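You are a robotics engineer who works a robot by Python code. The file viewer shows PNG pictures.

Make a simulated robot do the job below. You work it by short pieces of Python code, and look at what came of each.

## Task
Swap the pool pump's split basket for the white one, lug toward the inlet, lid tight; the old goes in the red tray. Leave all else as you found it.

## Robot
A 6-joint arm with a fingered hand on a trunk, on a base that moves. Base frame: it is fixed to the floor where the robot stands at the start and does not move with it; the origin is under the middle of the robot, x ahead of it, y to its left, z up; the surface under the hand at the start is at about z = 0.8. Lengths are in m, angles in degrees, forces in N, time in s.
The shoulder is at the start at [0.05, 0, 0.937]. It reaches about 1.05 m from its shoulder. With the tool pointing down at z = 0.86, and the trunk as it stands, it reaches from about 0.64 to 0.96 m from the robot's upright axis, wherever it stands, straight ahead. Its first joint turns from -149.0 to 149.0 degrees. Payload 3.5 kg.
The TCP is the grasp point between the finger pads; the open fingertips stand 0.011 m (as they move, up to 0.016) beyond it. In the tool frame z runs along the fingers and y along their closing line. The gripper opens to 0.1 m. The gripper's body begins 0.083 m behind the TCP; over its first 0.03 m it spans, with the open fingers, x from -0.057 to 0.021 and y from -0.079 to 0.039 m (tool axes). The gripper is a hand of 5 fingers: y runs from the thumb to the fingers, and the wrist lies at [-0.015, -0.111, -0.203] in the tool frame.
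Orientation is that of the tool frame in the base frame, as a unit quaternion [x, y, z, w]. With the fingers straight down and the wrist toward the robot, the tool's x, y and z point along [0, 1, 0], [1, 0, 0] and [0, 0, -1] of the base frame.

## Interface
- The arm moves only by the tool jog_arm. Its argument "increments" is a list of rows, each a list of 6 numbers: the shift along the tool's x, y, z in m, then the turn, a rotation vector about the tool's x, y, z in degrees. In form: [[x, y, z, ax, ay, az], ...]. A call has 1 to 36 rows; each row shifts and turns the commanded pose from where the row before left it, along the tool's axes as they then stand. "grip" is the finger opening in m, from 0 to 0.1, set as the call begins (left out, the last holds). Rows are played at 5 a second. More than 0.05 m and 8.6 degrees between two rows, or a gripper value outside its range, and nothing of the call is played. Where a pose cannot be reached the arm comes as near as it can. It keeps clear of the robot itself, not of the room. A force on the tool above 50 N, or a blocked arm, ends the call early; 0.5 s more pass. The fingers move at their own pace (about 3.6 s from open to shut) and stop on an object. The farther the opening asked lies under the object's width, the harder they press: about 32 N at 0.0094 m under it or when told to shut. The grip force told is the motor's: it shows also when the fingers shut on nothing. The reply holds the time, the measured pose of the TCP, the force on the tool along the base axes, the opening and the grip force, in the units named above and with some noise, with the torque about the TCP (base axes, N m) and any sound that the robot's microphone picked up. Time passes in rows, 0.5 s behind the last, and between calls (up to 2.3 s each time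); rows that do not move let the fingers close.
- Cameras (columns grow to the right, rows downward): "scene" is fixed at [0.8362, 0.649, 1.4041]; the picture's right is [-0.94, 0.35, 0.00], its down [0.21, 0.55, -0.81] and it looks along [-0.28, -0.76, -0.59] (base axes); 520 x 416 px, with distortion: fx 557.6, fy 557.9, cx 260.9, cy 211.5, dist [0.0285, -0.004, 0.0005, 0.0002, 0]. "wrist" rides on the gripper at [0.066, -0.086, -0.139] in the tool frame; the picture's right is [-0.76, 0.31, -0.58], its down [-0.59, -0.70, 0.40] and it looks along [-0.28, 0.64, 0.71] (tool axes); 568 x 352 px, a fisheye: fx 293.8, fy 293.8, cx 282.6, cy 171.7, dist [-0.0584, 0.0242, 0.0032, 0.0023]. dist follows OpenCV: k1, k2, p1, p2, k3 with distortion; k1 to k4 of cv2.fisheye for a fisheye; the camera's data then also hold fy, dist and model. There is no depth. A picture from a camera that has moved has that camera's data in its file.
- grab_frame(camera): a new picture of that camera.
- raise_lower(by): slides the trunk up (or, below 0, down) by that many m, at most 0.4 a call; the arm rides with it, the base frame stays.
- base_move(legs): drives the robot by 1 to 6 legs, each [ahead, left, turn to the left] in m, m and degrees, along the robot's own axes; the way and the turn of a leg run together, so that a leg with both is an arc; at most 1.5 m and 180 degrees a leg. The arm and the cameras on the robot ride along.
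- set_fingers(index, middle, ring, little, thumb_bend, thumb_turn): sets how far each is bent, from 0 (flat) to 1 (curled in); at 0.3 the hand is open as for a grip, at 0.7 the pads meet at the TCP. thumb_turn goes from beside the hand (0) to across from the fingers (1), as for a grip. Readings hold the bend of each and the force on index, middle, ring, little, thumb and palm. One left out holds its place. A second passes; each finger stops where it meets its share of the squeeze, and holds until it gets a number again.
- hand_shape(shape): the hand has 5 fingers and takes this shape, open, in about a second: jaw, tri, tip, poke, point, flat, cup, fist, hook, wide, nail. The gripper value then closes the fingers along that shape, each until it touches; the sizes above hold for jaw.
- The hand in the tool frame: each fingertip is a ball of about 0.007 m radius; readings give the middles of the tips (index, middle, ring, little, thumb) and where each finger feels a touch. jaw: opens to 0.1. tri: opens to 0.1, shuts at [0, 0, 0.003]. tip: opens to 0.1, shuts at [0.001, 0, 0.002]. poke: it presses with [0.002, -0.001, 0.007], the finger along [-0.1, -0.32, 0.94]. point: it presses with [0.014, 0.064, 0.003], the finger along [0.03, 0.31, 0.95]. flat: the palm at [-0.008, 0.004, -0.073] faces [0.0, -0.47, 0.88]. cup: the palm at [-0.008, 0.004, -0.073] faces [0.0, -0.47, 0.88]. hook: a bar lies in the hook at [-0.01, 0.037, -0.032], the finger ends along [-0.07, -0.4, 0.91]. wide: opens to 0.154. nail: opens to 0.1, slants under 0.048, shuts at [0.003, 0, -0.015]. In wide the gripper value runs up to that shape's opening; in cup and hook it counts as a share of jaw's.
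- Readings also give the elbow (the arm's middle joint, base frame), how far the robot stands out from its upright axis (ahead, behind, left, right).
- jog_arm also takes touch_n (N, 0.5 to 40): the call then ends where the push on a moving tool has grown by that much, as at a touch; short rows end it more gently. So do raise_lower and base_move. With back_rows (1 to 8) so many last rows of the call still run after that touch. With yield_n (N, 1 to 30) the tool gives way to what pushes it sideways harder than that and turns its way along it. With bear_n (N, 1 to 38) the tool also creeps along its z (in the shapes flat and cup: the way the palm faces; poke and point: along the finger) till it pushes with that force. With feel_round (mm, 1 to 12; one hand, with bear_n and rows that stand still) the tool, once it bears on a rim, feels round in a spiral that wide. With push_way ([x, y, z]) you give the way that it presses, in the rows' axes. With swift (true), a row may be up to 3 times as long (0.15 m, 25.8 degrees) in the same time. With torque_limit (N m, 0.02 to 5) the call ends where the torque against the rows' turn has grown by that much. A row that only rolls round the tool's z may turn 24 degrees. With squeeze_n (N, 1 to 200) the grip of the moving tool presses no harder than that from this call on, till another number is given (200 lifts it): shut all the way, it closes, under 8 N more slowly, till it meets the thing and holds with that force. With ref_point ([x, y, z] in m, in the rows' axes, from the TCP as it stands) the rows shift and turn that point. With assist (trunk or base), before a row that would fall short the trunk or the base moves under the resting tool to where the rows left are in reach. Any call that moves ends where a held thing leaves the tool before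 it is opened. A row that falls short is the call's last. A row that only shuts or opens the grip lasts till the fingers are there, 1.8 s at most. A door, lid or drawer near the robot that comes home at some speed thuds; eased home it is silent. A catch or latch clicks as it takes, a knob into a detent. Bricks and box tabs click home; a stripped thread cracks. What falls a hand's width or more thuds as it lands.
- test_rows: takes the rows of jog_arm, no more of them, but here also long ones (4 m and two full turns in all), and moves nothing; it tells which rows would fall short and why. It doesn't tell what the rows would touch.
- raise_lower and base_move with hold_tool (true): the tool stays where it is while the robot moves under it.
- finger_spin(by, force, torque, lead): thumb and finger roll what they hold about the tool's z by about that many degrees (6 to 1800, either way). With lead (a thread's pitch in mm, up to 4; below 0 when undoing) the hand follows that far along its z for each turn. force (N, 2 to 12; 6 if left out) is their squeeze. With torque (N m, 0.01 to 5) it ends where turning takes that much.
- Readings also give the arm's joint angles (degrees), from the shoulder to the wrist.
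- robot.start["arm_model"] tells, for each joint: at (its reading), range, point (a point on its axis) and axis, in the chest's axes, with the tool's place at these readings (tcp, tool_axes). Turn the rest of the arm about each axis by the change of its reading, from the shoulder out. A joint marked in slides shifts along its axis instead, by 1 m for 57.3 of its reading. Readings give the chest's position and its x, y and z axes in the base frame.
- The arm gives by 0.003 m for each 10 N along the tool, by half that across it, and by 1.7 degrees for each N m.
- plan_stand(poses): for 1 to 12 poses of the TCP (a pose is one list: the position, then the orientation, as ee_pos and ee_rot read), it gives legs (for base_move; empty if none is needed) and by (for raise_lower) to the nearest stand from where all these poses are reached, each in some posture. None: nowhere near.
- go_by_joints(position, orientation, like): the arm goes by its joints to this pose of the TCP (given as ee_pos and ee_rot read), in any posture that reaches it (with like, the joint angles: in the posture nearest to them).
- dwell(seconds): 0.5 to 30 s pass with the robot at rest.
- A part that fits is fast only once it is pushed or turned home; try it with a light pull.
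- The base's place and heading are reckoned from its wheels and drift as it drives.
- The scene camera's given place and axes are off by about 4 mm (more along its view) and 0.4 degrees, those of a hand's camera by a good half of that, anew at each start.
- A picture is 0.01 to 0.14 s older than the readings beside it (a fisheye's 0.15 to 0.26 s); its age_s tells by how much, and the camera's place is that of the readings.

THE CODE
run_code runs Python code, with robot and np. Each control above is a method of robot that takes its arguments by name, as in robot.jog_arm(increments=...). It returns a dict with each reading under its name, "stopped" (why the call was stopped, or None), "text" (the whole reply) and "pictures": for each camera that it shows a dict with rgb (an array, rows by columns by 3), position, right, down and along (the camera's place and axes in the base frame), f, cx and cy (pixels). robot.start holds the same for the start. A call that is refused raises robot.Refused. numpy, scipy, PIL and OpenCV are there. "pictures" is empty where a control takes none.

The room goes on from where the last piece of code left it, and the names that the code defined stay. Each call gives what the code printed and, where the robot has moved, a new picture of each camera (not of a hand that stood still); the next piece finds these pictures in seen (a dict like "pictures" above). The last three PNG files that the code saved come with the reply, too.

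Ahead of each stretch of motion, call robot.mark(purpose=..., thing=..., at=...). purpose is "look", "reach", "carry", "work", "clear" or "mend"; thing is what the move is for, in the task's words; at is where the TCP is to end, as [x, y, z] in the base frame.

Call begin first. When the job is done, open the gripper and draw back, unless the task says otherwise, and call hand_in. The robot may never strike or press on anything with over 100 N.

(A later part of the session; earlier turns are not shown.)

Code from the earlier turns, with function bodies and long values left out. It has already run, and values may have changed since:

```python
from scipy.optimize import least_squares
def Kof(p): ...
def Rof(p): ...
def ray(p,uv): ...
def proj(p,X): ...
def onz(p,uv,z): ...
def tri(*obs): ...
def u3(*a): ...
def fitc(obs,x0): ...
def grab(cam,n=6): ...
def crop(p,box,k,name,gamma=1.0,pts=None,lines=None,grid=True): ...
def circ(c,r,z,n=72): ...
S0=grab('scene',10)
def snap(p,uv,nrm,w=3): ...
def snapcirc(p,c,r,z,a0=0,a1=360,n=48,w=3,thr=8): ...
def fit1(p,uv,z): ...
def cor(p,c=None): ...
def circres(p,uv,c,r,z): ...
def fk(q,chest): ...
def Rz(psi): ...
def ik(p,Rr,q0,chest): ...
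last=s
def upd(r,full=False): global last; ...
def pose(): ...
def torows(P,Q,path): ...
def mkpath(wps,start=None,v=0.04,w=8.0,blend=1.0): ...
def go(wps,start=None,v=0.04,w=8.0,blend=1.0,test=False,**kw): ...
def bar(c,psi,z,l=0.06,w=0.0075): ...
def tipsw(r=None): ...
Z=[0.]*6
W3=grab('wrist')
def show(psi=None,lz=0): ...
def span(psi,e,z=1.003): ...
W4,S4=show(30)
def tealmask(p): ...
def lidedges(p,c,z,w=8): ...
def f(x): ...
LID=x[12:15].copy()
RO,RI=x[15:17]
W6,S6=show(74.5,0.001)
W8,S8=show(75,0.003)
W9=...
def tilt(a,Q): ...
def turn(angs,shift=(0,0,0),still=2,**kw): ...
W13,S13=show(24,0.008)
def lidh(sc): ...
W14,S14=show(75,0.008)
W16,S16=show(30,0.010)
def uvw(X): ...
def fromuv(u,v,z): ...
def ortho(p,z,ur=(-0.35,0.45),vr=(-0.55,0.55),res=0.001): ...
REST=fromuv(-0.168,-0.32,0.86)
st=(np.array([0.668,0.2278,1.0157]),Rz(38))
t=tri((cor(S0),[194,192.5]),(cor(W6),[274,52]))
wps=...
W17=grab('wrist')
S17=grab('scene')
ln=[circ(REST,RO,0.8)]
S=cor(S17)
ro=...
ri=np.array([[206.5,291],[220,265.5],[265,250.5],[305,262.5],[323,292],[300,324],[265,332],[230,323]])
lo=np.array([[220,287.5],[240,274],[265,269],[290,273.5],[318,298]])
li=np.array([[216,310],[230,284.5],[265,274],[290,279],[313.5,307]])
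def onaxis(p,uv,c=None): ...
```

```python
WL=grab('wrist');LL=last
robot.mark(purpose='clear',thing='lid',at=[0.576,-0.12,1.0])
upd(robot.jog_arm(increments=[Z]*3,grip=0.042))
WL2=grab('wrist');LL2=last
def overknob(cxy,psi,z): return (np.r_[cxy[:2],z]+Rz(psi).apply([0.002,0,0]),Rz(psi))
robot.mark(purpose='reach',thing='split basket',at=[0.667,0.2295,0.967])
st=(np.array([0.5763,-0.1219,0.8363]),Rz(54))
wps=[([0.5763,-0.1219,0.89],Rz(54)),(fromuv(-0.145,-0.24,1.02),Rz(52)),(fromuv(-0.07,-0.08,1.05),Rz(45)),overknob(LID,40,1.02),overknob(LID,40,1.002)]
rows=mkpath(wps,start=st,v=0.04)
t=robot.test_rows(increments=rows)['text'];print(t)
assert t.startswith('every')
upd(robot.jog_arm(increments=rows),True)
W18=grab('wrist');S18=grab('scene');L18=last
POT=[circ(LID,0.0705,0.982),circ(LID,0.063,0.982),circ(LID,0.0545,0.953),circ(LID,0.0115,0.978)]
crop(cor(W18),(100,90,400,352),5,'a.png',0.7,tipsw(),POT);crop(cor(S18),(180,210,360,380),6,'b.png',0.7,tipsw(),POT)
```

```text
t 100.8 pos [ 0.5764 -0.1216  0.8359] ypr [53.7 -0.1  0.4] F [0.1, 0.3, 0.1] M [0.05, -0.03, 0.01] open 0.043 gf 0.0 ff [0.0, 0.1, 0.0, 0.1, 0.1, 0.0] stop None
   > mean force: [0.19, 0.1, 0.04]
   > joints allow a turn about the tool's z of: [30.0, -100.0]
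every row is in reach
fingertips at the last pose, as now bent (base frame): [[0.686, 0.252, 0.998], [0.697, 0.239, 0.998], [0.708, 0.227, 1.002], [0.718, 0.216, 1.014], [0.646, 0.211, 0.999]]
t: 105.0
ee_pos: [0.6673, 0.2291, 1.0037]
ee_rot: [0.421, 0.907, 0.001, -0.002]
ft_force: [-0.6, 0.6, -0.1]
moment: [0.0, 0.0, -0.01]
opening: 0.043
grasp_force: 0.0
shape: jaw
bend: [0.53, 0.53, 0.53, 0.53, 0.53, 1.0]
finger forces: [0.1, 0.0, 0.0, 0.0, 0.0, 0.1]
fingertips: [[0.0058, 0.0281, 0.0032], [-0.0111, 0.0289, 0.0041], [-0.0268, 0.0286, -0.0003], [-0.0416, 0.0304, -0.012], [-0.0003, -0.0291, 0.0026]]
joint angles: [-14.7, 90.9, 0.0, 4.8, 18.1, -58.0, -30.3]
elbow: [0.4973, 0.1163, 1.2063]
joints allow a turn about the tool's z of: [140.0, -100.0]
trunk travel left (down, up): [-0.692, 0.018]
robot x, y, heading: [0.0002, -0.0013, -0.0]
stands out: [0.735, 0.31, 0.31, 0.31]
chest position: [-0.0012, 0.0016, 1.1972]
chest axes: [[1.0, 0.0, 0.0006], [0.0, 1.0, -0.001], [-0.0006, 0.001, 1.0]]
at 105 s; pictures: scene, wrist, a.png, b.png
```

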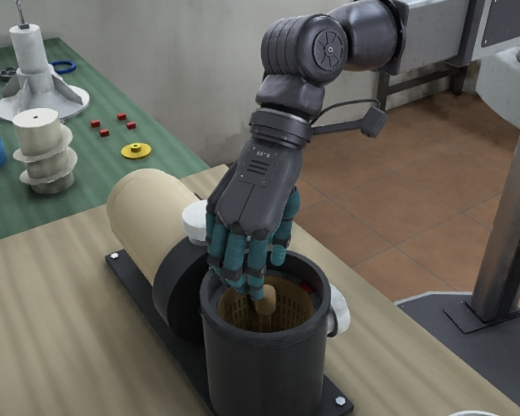

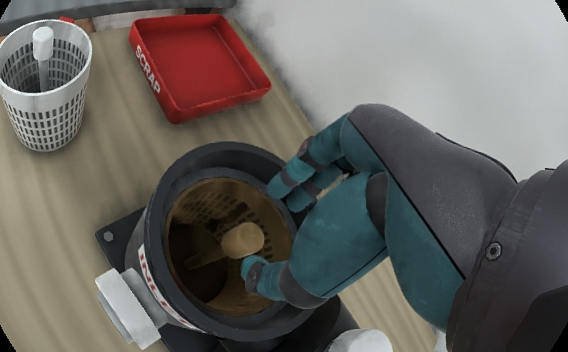

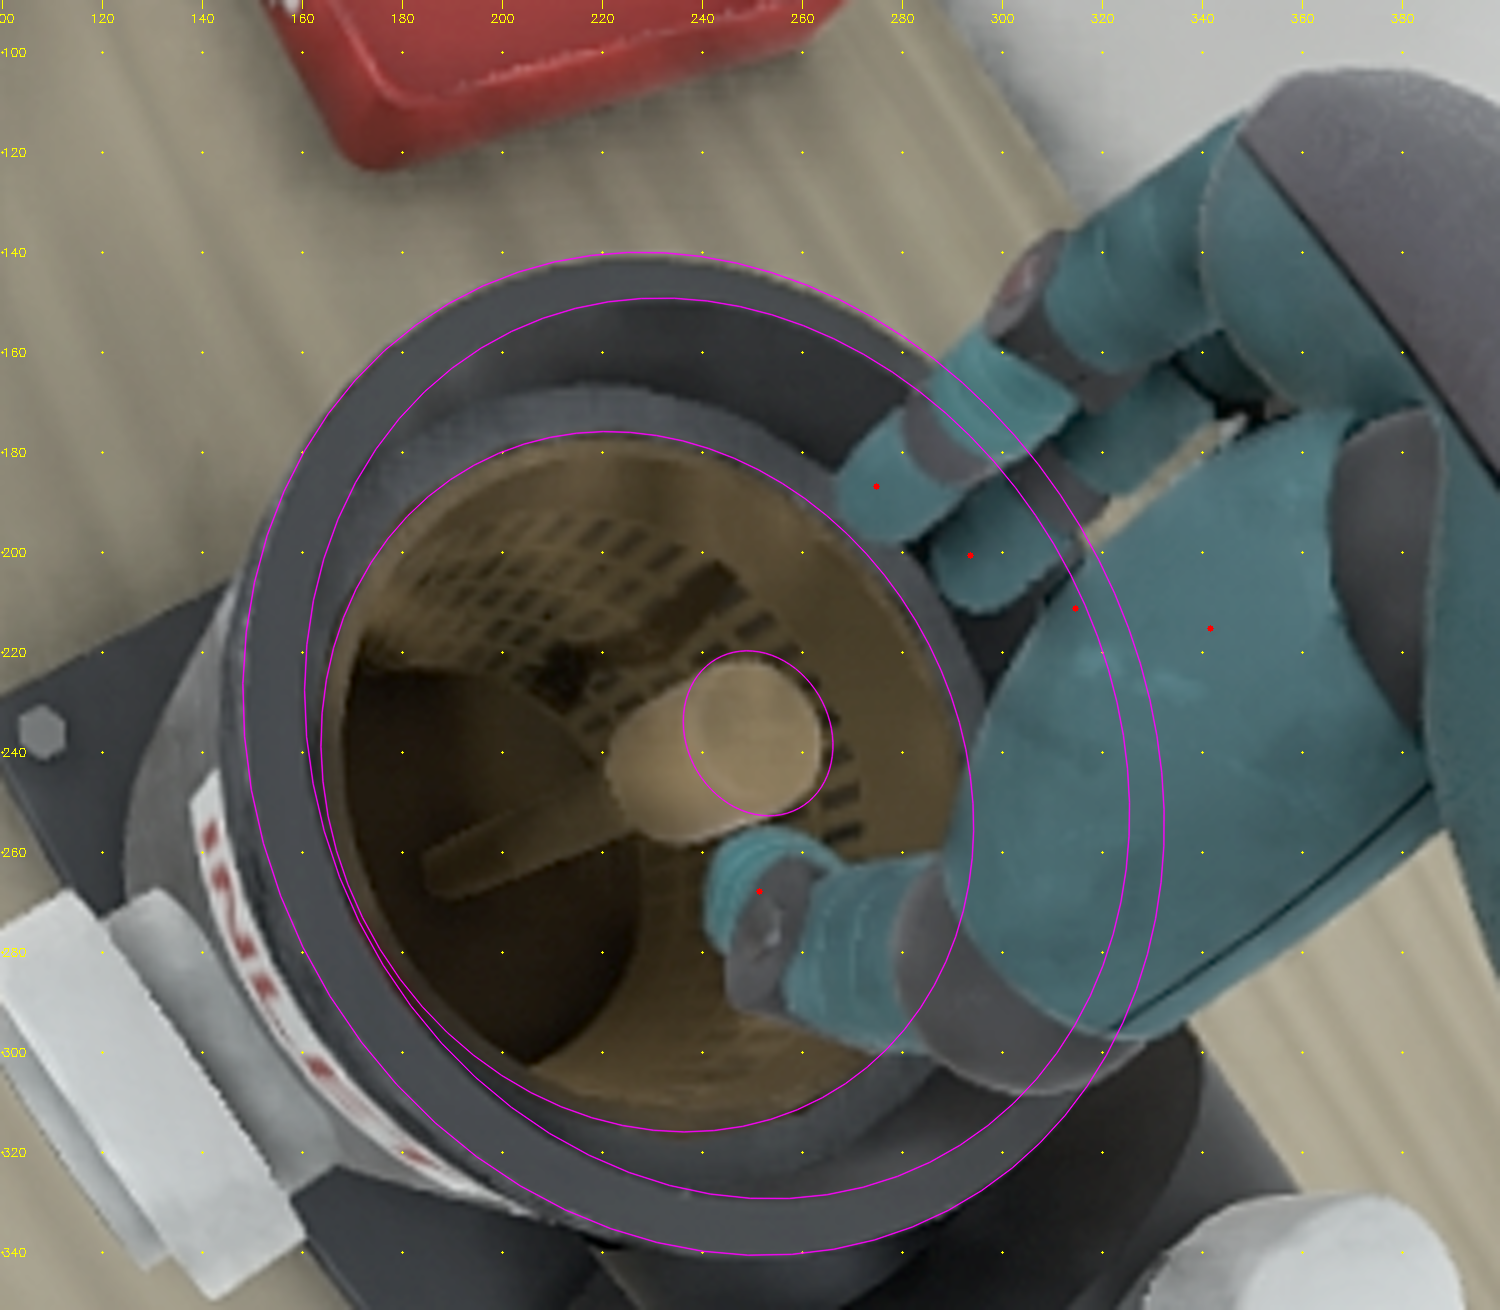

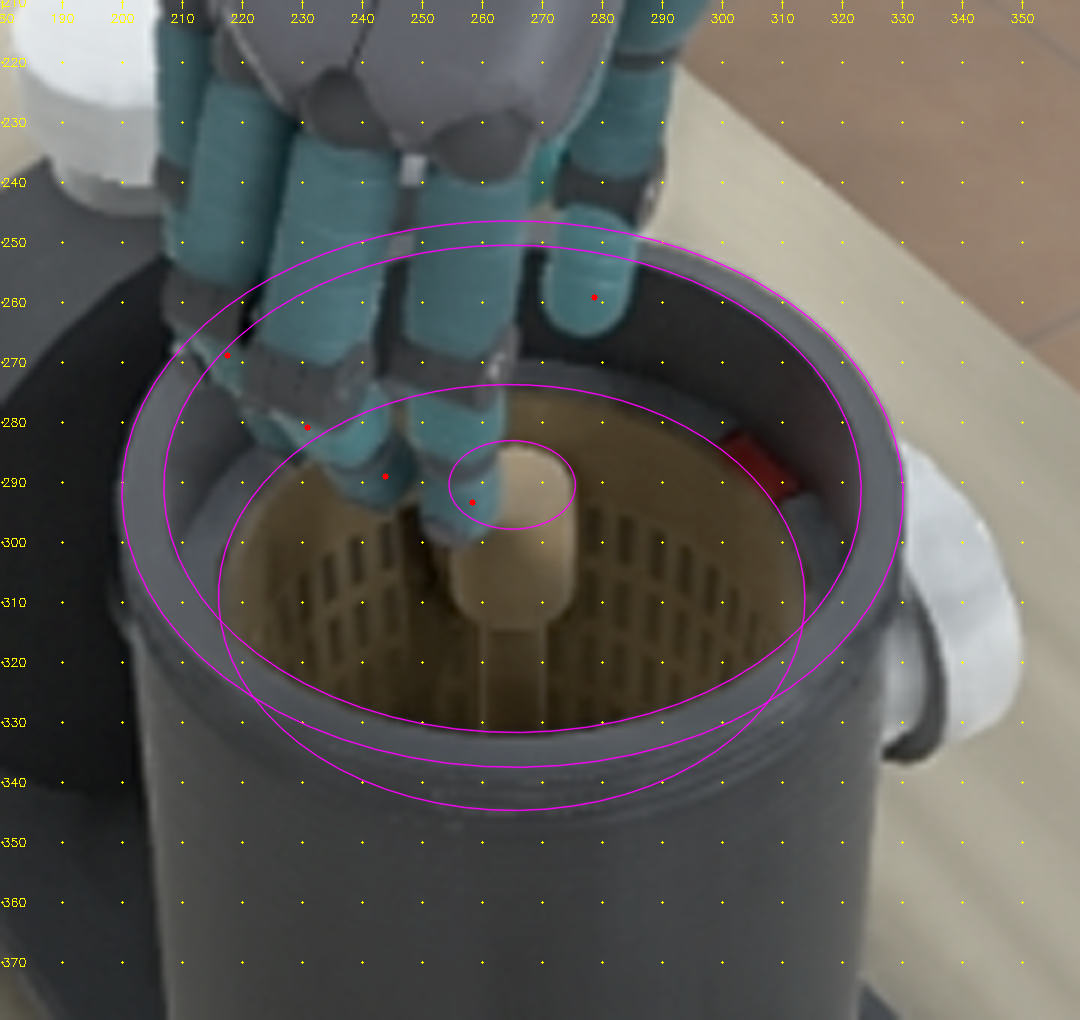

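```python
upd(robot.jog_arm(increments=[[0,0,0.005,0,0,0]]*7,grip=0.034,touch_n=4))
if not last['stopped']:
    upd(robot.jog_arm(increments=[Z]*3,grip=0.0,squeeze_n=16),True)
W19=grab('wrist');S19=grab('scene');L19=last
crop(cor(W19),(100,90,400,352),4,'a.png',0.7,tipsw(),POT);crop(cor(S19),(180,210,360,380),6,'b.png',0.7,tipsw(),POT)
```

```text
t 106.8 pos [0.6678 0.2289 0.965 ] ypr [40.2  0.1  0.5] F [0.1, 0.6, 0.0] M [0.05, -0.04, -0.03] open 0.0345 gf 0.0 ff [0.0, 0.0, 0.0, 0.0, 0.0, 0.0] stop None
   > joints allow a turn about the tool's z of: [150.0, -110.0]
t: 108.6
ee_pos: [0.6674, 0.2286, 0.9653]
ee_rot: [0.421, 0.907, 0.002, -0.004]
ft_force: [-0.8, -1.0, -0.4]
mean force: [-0.33, -0.55, 0.11]
moment: [0.01, -0.05, 0.0]
opening: 0.0138
grasp_force: 16.0
shape: jaw
bend: [0.64, 0.65, 0.7, 0.69, 0.65, 1.0]
finger forces: [8.7, 4.1, 0.0, 0.0, 14.6, 0.0]
fingertips: [[0.0045, 0.0158, 0.0042], [-0.0119, 0.0134, 0.0041], [-0.0265, 0.0077, -0.0007], [-0.0416, 0.0096, -0.0115], [-0.0005, -0.0139, 0.0036]]
touch: [[0.0043, 0.0107, 0.0037], [-0.0082, 0.009, 0.0039], -, -, [0.0, -0.0088, 0.0028]]
joint angles: [-14.8, 87.2, 0.0, 4.8, 18.9, -54.5, -31.7]
elbow: [0.4967, 0.12, 1.174]
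joints allow a turn about the tool's z of: [150.0, -110.0]
trunk travel left (down, up): [-0.692, 0.018]
robot x, y, heading: [0.0002, -0.0013, -0.0]
stands out: [0.725, 0.31, 0.31, 0.31]
chest position: [-0.0013, 0.0016, 1.1972]
chest axes: [[1.0, 0.0, 0.0008], [0.0, 1.0, -0.001], [-0.0008, 0.001, 1.0]]
at 109 s; pictures: scene, wrist, a.png, b.png
```

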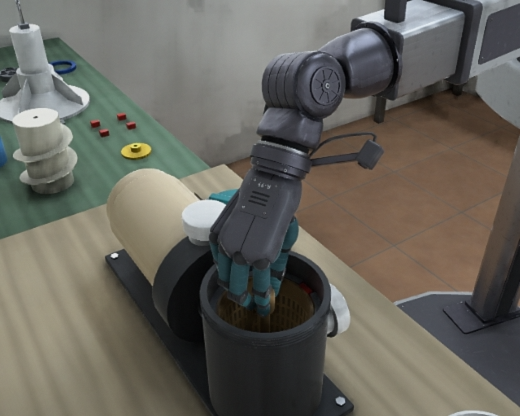

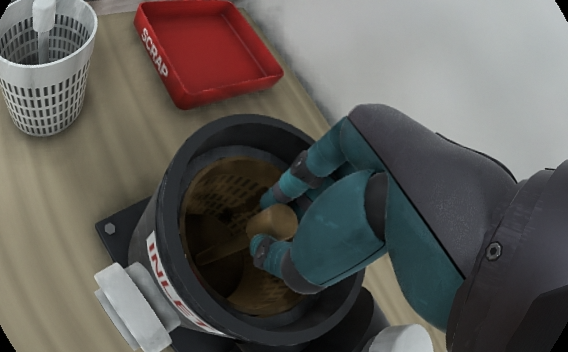

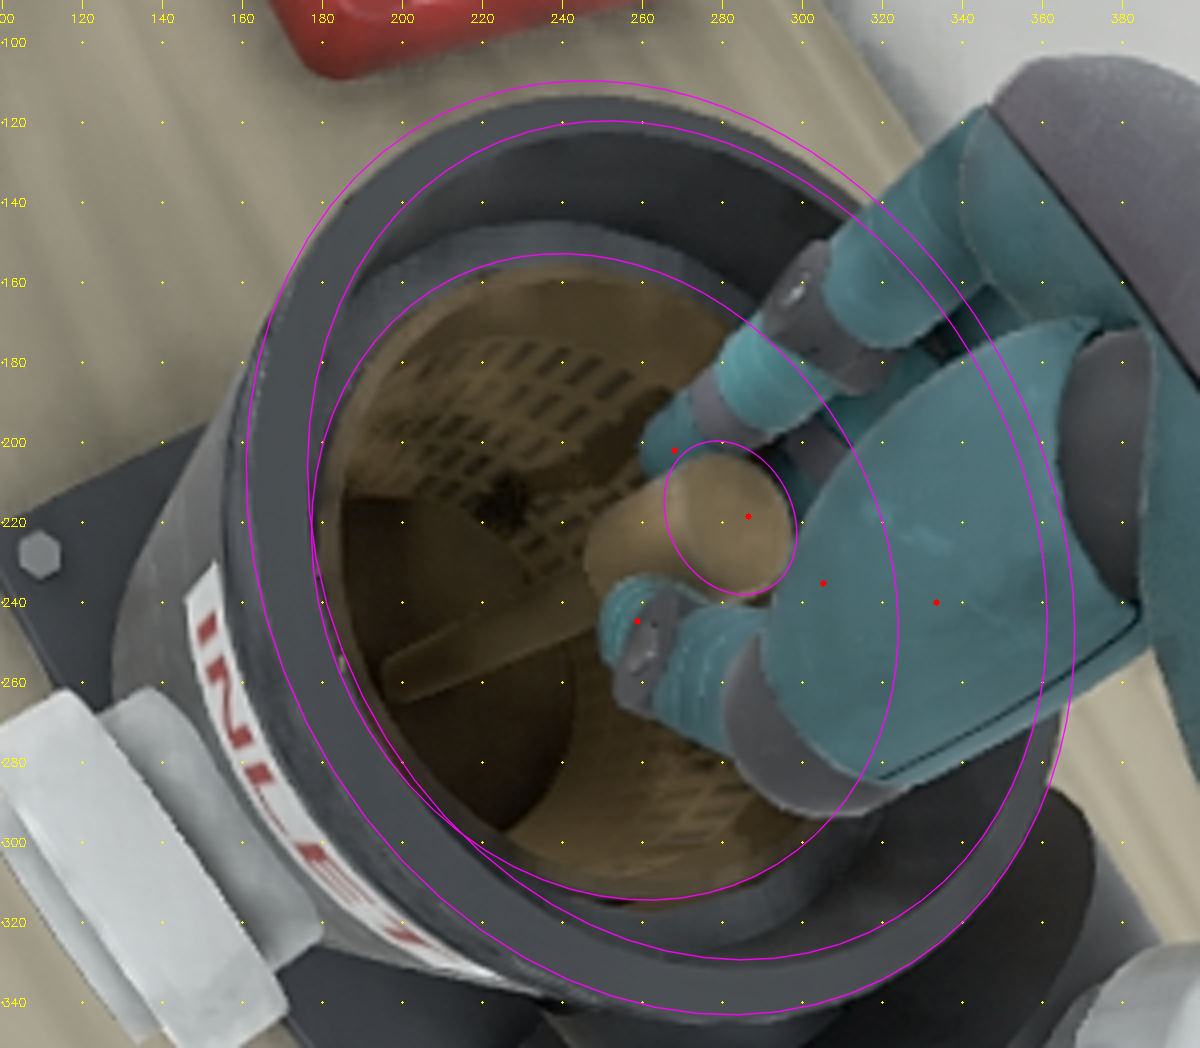

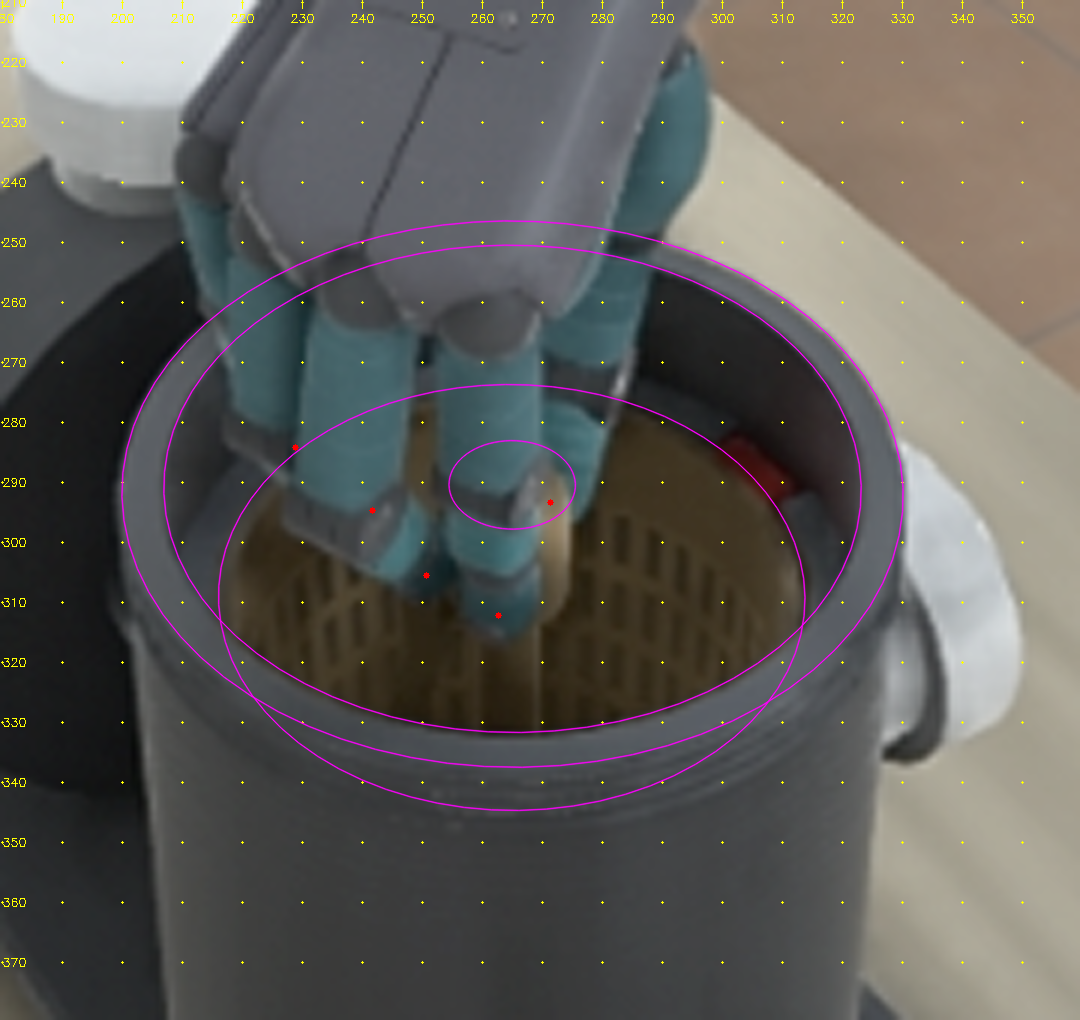

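```python
TR=fromuv(0.175,0.26,0.94)
robot.mark(purpose='carry',thing='split basket',at=[float(v) for v in TR])
upd(robot.jog_arm(increments=[[0,0,-0.005,0,0,0]]*8,touch_n=8))
if not last['stopped']:
    go([([0.667,0.229,1.145],Rz(40))],start=(np.array([0.6675,0.2288,1.006]),Rz(40)),v=0.025,blend=0.7)
W20=grab('wrist');S20=grab('scene');L20=last
crop(cor(W20),(0,0,568,352),3,'a.png',0.8);crop(cor(S20),(160,80,380,380),4,'b.png',0.7)
```

```text
t 110.7 pos [0.6694 0.2284 1.0067] ypr [40.1 -0.   0.3] F [-1.0, -0.1, -2.2] M [0.02, -0.01, -0.01] open 0.0132 gf 16.5 ff [9.1, 4.6, 0.0, 0.1, 14.0, 0.0] stop None
   > touch: [[0.0036, 0.0117, 0.0038], [-0.0083, 0.0085, 0.0035], -, -, [-0.0003, -0.0091, 0.0026]]
   > joints allow a turn about the tool's z of: [140.0, -100.0]
t 112.6 pos [0.6681 0.2286 1.1454] ypr [40.1 -0.   0.3] F [0.4, -0.5, -0.3] M [0.04, -0.02, 0.03] open 0.0111 gf 16.1 ff [10.9, 5.1, 0.1, 0.0, 15.6, 0.1] stop None
   > touch: [[0.0045, 0.0105, 0.0032], [-0.0094, 0.0079, 0.0049], -, -, [0.0, -0.0097, 0.003]]
   > joints allow a turn about the tool's z of: [120.0, -40.0]
at 113 s; pictures: scene, wrist, a.png, b.png
```

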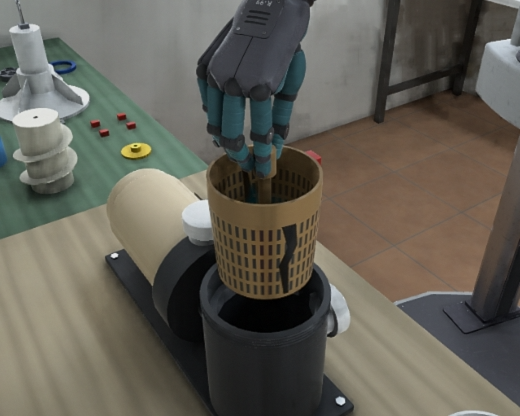

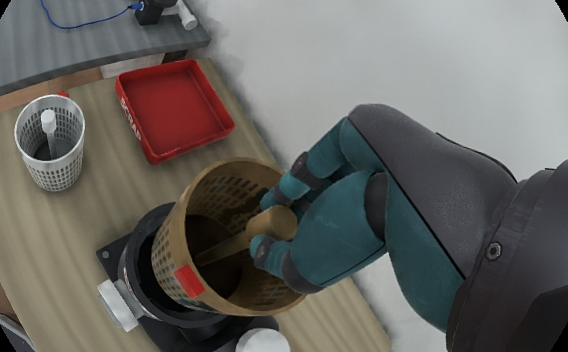

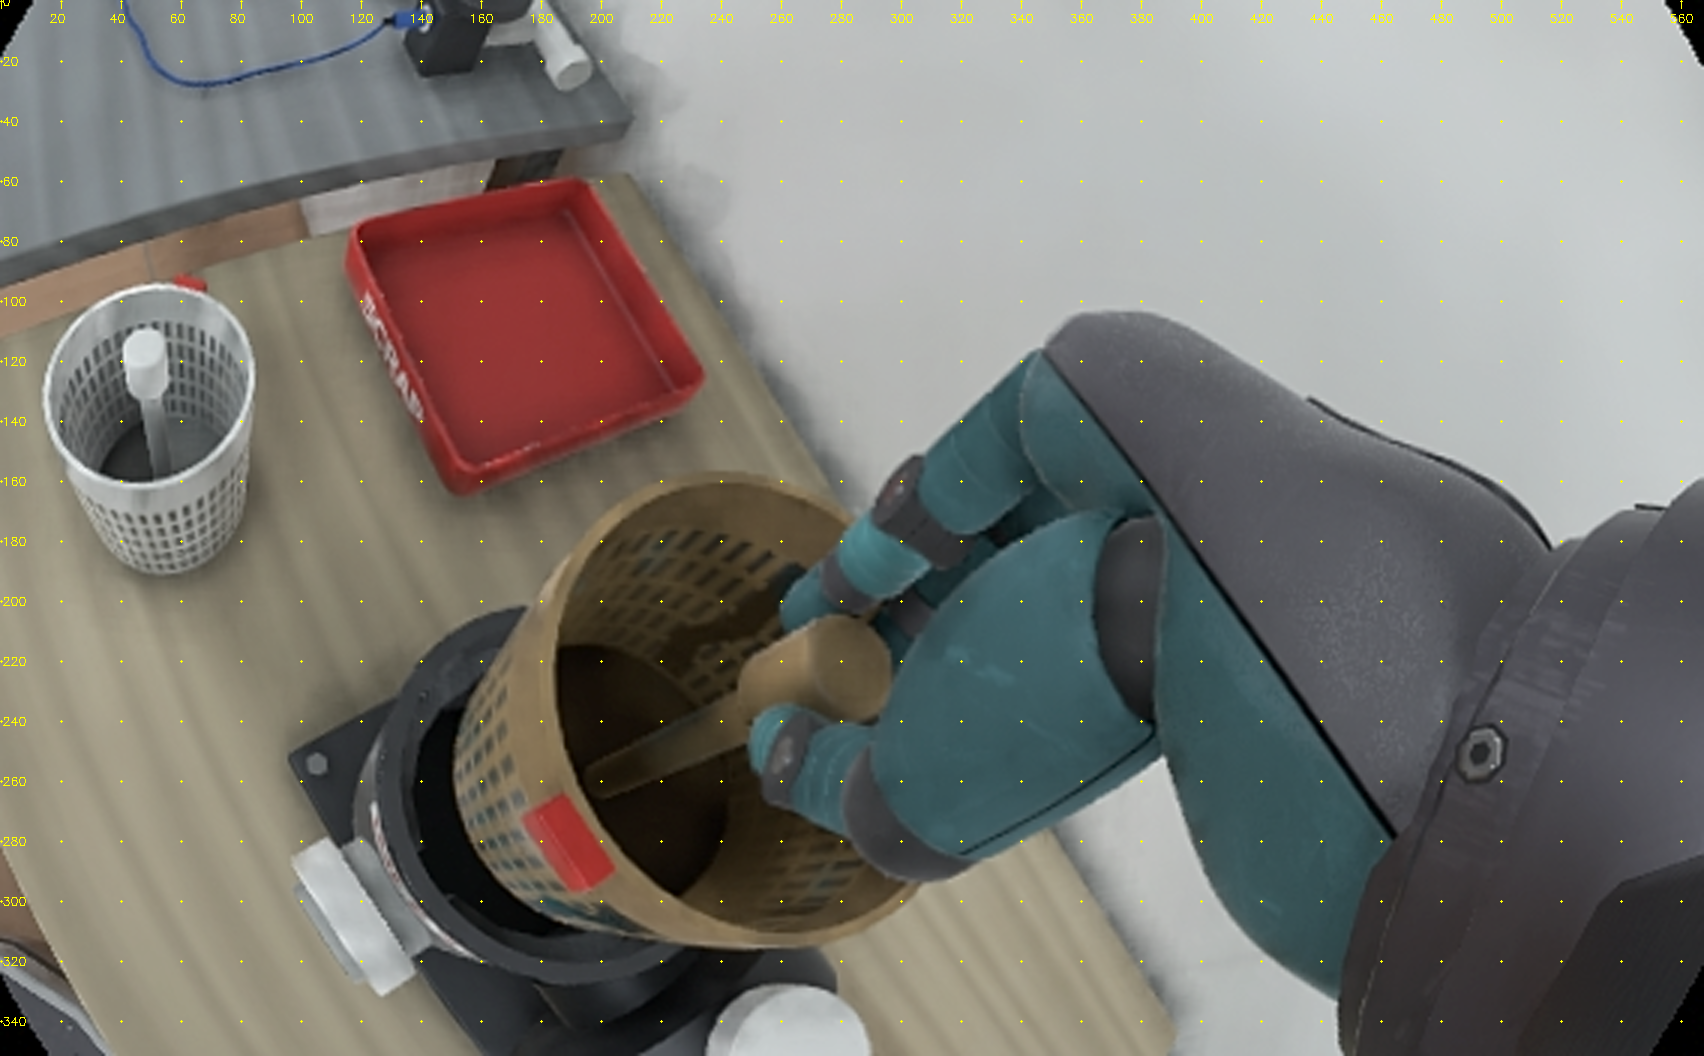

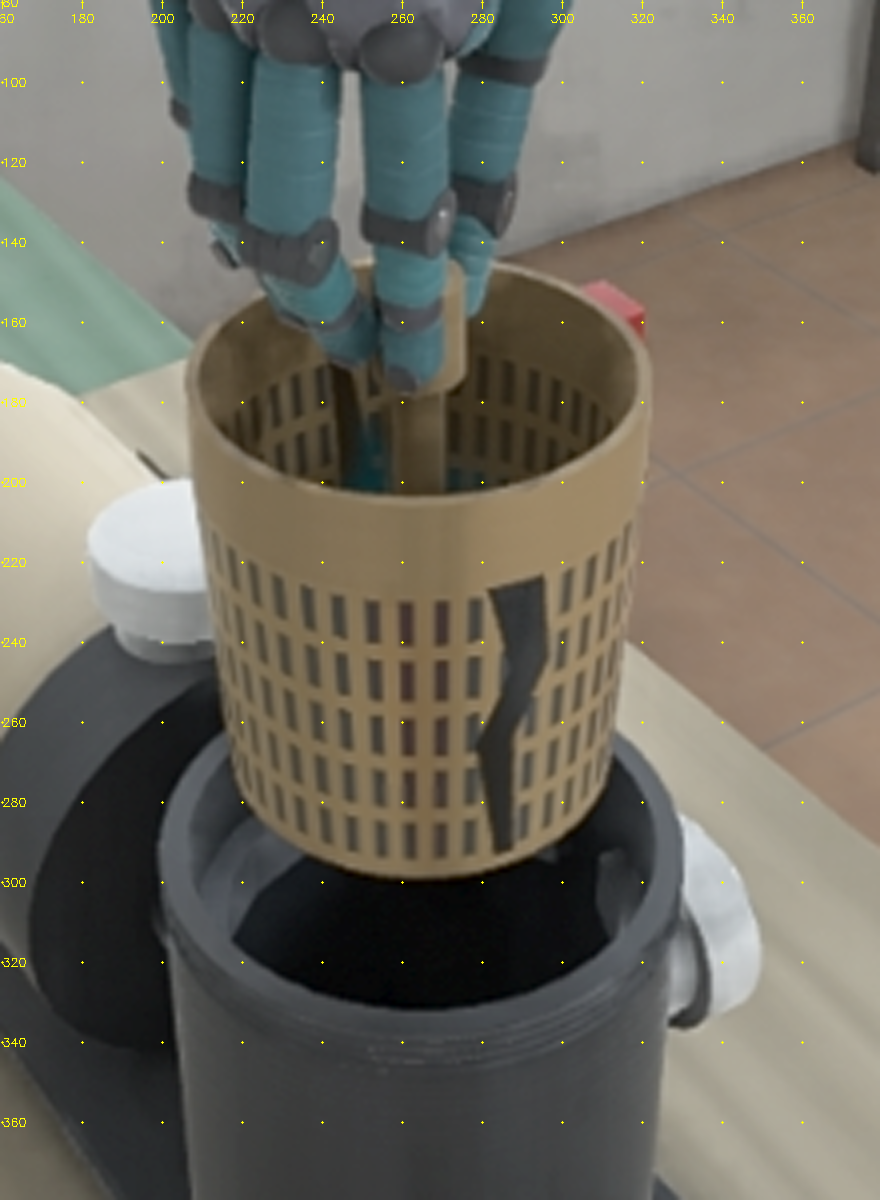

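```python
print(uvw(onz(cor(W20),[[116,73],[193,59],[235,125],[152,159]],0.84)))
st=(np.array([0.6678,0.2288,1.1452]),Rz(40))
wps=[(fromuv(0.08,0.11,1.135),Rz(41)),(fromuv(0.17,0.252,1.03),Rz(42)),(fromuv(0.175,0.26,0.965),Rz(42))]
rows=mkpath(wps,start=st,v=0.032)
t=robot.test_rows(increments=rows+[[0,0,0.03,0,0,0]])['text'];print(t)
assert t.startswith('every')
upd(robot.jog_arm(increments=rows))
W21=grab('wrist');S21=grab('scene',12);L21=last
crop(cor(W21),(0,0,568,352),3,'a.png',0.8,None,[circ(TR,0.045,0.803)]);crop(cor(S21),(190,235,340,345),9,'b.png',0.55)
```

```text
[[0.0953 0.3752 0.84  ]
 [0.2867 0.3695 0.84  ]
 [0.289  0.1775 0.84  ]
 [0.0867 0.1746 0.84  ]]
every row is in reach
fingertips at the last pose, as now bent (base frame): [[0.786, 0.535, 0.933], [0.797, 0.521, 0.933], [0.804, 0.507, 0.937], [0.816, 0.497, 0.948], [0.769, 0.512, 0.934]]
t 116.0 pos [0.779  0.5214 0.9671] ypr [42.1 -0.1  0.2] F [-0.2, -0.2, -1.6] M [0.0, 0.03, 0.0] open 0.0118 gf 16.2 ff [11.1, 6.2, 0.0, 0.1, 16.1, 0.0] stop None
   > touch: [[0.0038, 0.0102, 0.0041], [-0.0085, 0.0084, 0.0033], -, -, [0.0002, -0.0103, 0.002]]
   > joints allow a turn about the tool's z of: [50.0, -20.0]
at 116 s; pictures: scene, wrist, a.png, b.png
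```

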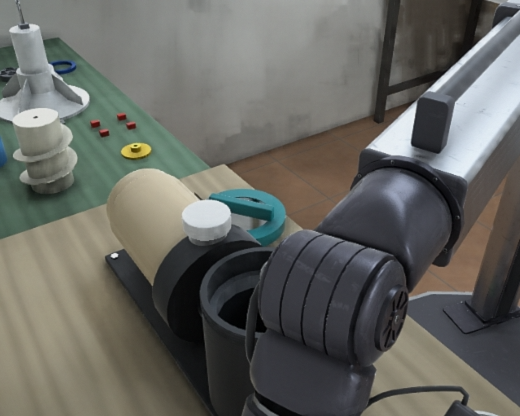

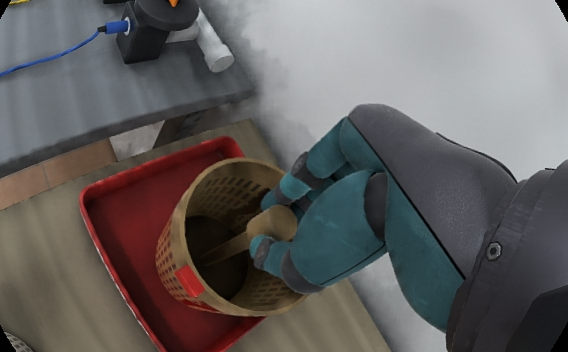

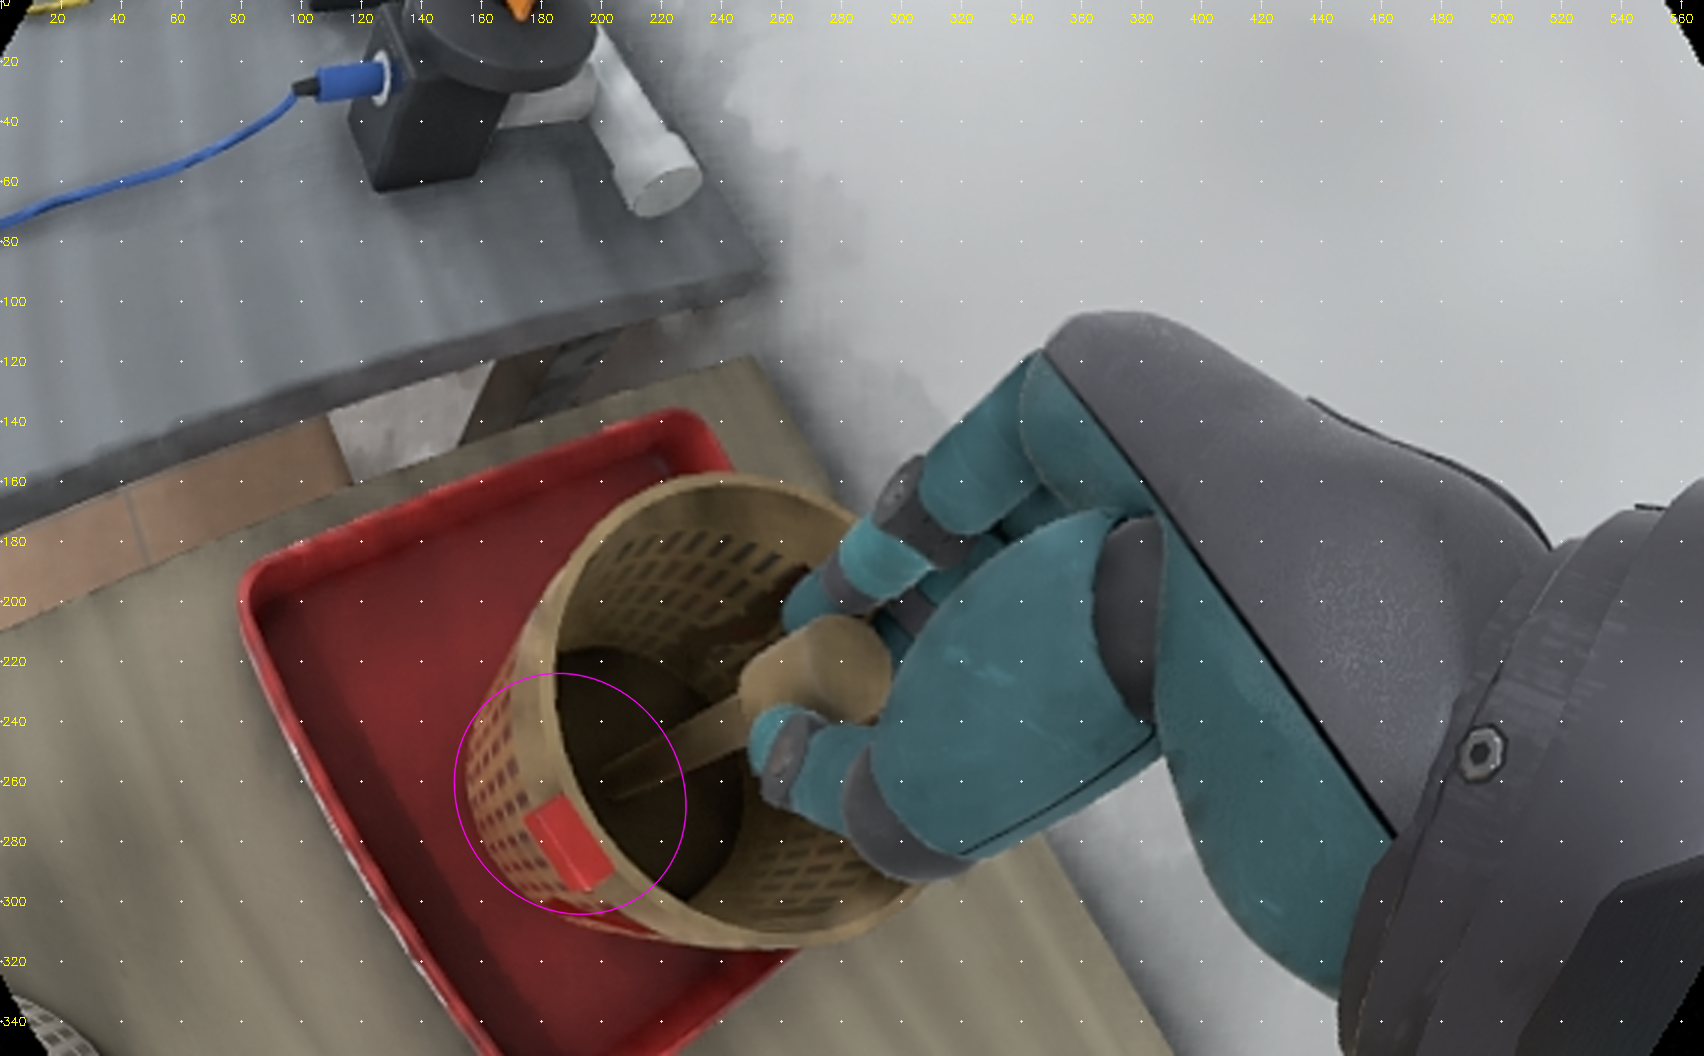

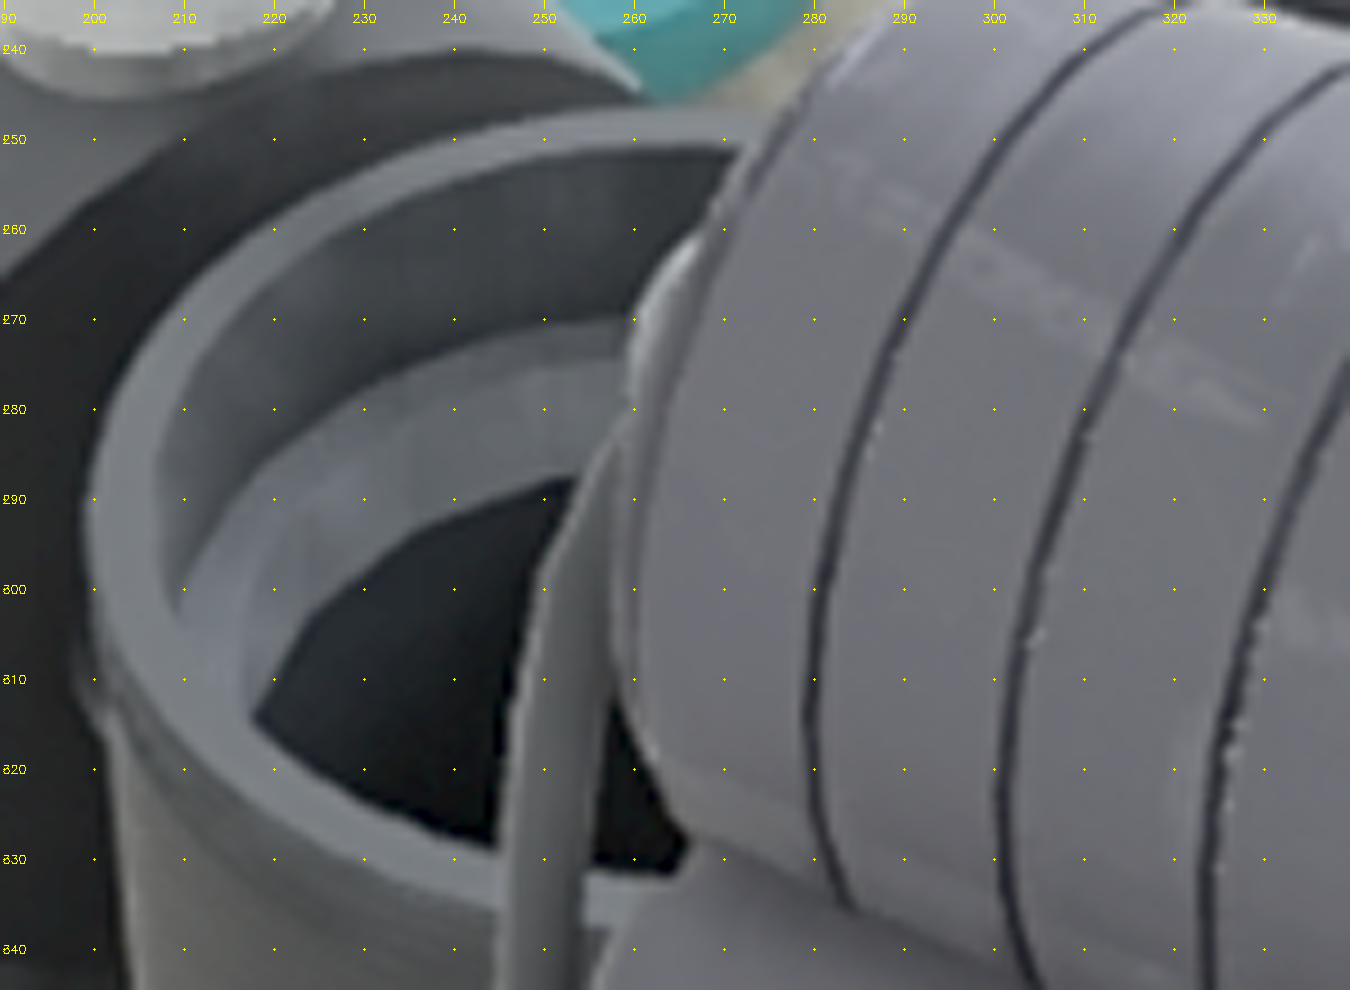

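```python
upd(robot.jog_arm(increments=[[0,0,0.005,0,0,0]]*4+[[0,0,0.0025,0,0,0]]*7,touch_n=2.5))
kn=tri((cor(W3),[84.5,15.5]),(cor(W16),[36.5,45.5]),(cor(W8),[221.5,27]),(cor(W4),[266.5,45.5]),(cor(W14),[197.5,22.5]),(cor(W20),[47.5,117]))
print('knob top',kn)
lg=tri((cor(W3),[110,8]),(cor(W16),[58.5,28]),(cor(W8),[242.5,35]),(cor(W4),[287,60]),(cor(W14),[219,28]),(cor(W20),[63.3,93.5]))
print('lug',lg,np.degrees(np.arctan2(*(lg[0]-kn[0])[1::-1])),np.linalg.norm((lg[0]-kn[0])[:2]))
KN=kn[0]
ch=np.array(last['chest position'])
for psi in [-50,-60,-70,-80]:
    q=np.array([-50,85,0,10,-36,-100,100.])
    print(psi,[ik(np.r_[KN[:2],z],Rz(psi),q,ch) for z in [0.937,0.98]])
```

```text
t 118.2 pos [0.7802 0.5212 0.9417] ypr [42.1 -0.1  0.2] F [1.0, -0.6, 0.2] M [0.03, -0.02, 0.01] open 0.0117 gf 15.6 ff [11.6, 6.1, 0.0, 0.0, 15.7, 0.1] stop stopped in row 8: the force on the tool changed by as much as was asked; the commanded pose now lies on the row's line, as far along as the tool got
   > touch: [[0.0042, 0.0102, 0.004], [-0.0077, 0.0098, 0.0039], -, -, [-0.0004, -0.0094, 0.0031]]
   > joints allow a turn about the tool's z of: [50.0, -20.0]
   > stopped in row 8: the force on the tool changed by as much as was asked; the commanded pose now lies on the row's line, as far along as the tool got
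knob top (array([0.5386, 0.4553, 0.9456]), [0.0037, 0.0035, 0.0006, 0.0002, 0.0011, 0.0014])
lug (array([0.5621, 0.5096, 0.9206]), [0.0028, 0.0032, 0.0019, 0.0004, 0.0017, 0.0029]) 66.57505265601743 0.059225803905411635
-50 [(array([-52.5561,  85.0265,   0.    ,  10.8985, -36.1096, -93.5245, 103.0225]), np.True_), (array([-52.5595,  88.7044,   0.    ,  10.7646, -36.3   , -96.4946, 100.8446]), np.True_)]
-60 [(array([-52.2758,  85.1646,   0.    ,  11.9992, -34.4038, -99.2283, 110.9017]), np.True_), (array([ -52.2791,   88.7399,    0.    ,   11.869 ,  -34.7871, -102.1737,  108.8387]), np.True_)]
-70 [(array([ -51.7425,   85.2899,    0.    ,   13.0532,  -31.97  , -104.4974,  118.9019]), np.True_), (array([ -51.7457,   88.7722,    0.    ,   12.9264,  -32.5011, -107.445 ,  116.9728]), np.True_)]
-80 [(array([ -50.9887,   85.4009,    0.    ,   14.0332,  -28.8211, -109.2558,  127.1534]), np.True_), (array([ -50.9918,   88.801 ,    0.    ,   13.9094,  -29.4473, -112.2276,  125.3863]), np.True_)]
at 118 s; pictures: scene, wrist
```

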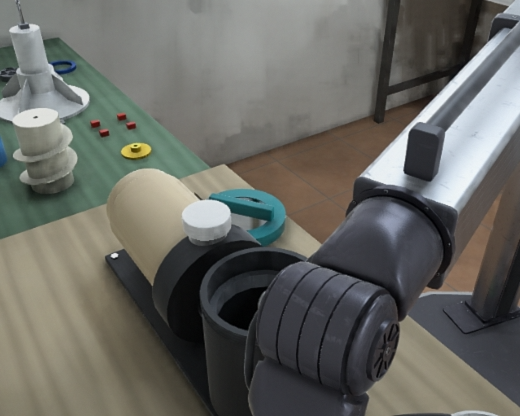

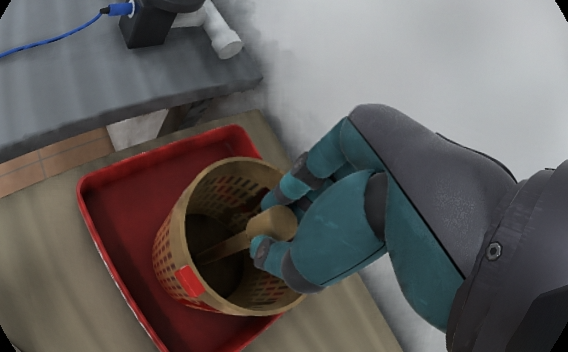

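```python
robot.mark(purpose='clear',thing='split basket',at=[0.78,0.52,0.995])
st=(np.array([0.7797,0.5212,0.9415]),Rz(42))
wps=[([0.7797,0.5212,0.995],Rz(42)),([0.70,0.50,1.005],Rz(15)),overknob(KN,-55,0.995),overknob(KN,-62,0.975)]
rows=mkpath(wps,start=st,v=0.03)
t=robot.test_rows(increments=rows+[[0,0,0.04,0,0,0]])['text'];print(t)
assert t.startswith('every')
upd(robot.jog_arm(increments=[Z]*3,grip=0.044))
W22=grab('wrist');L22=last
robot.mark(purpose='reach',thing='white basket',at=[0.540,0.456,0.937])
upd(robot.jog_arm(increments=rows))
W23=grab('wrist');S23=grab('scene',12);L23=last
crop(cor(W23),(0,0,568,352),3,'a.png',1,tipsw(),[circ(KN,0.0115,0.949),circ(KN,0.053,0.922)]);crop(cor(S23),(190,235,340,345),9,'b.png',0.55)
```

```text
every row is in reach
fingertips at the last pose, as now bent (base frame): [[0.552, 0.445, 0.931], [0.537, 0.44, 0.931], [0.521, 0.436, 0.935], [0.508, 0.428, 0.946], [0.534, 0.469, 0.932]]
t 120.2 pos [0.7802 0.5213 0.9417] ypr [42.1 -0.1  0.2] F [0.4, 0.1, -1.1] M [-0.03, 0.01, 0.03] open 0.0426 gf 0.0 ff [0.0, 0.1, 0.0, 0.1, 0.0, 0.0] stop None
   > mean force: [0.05, 0.02, 0.09]
   > joints allow a turn about the tool's z of: [50.0, -20.0]
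t 124.0 pos [0.5399 0.4546 0.9749] ypr [-62.    0.2   0.3] F [0.3, 0.5, 0.6] M [-0.01, 0.0, 0.0] open 0.0426 gf 0.1 ff [0.0, 0.0, 0.1, 0.0, 0.1, 0.0] stop None
   > joints allow a turn about the tool's z of: [20.0, -230.0]
at 124 s; pictures: scene, wrist, a.png, b.png
```

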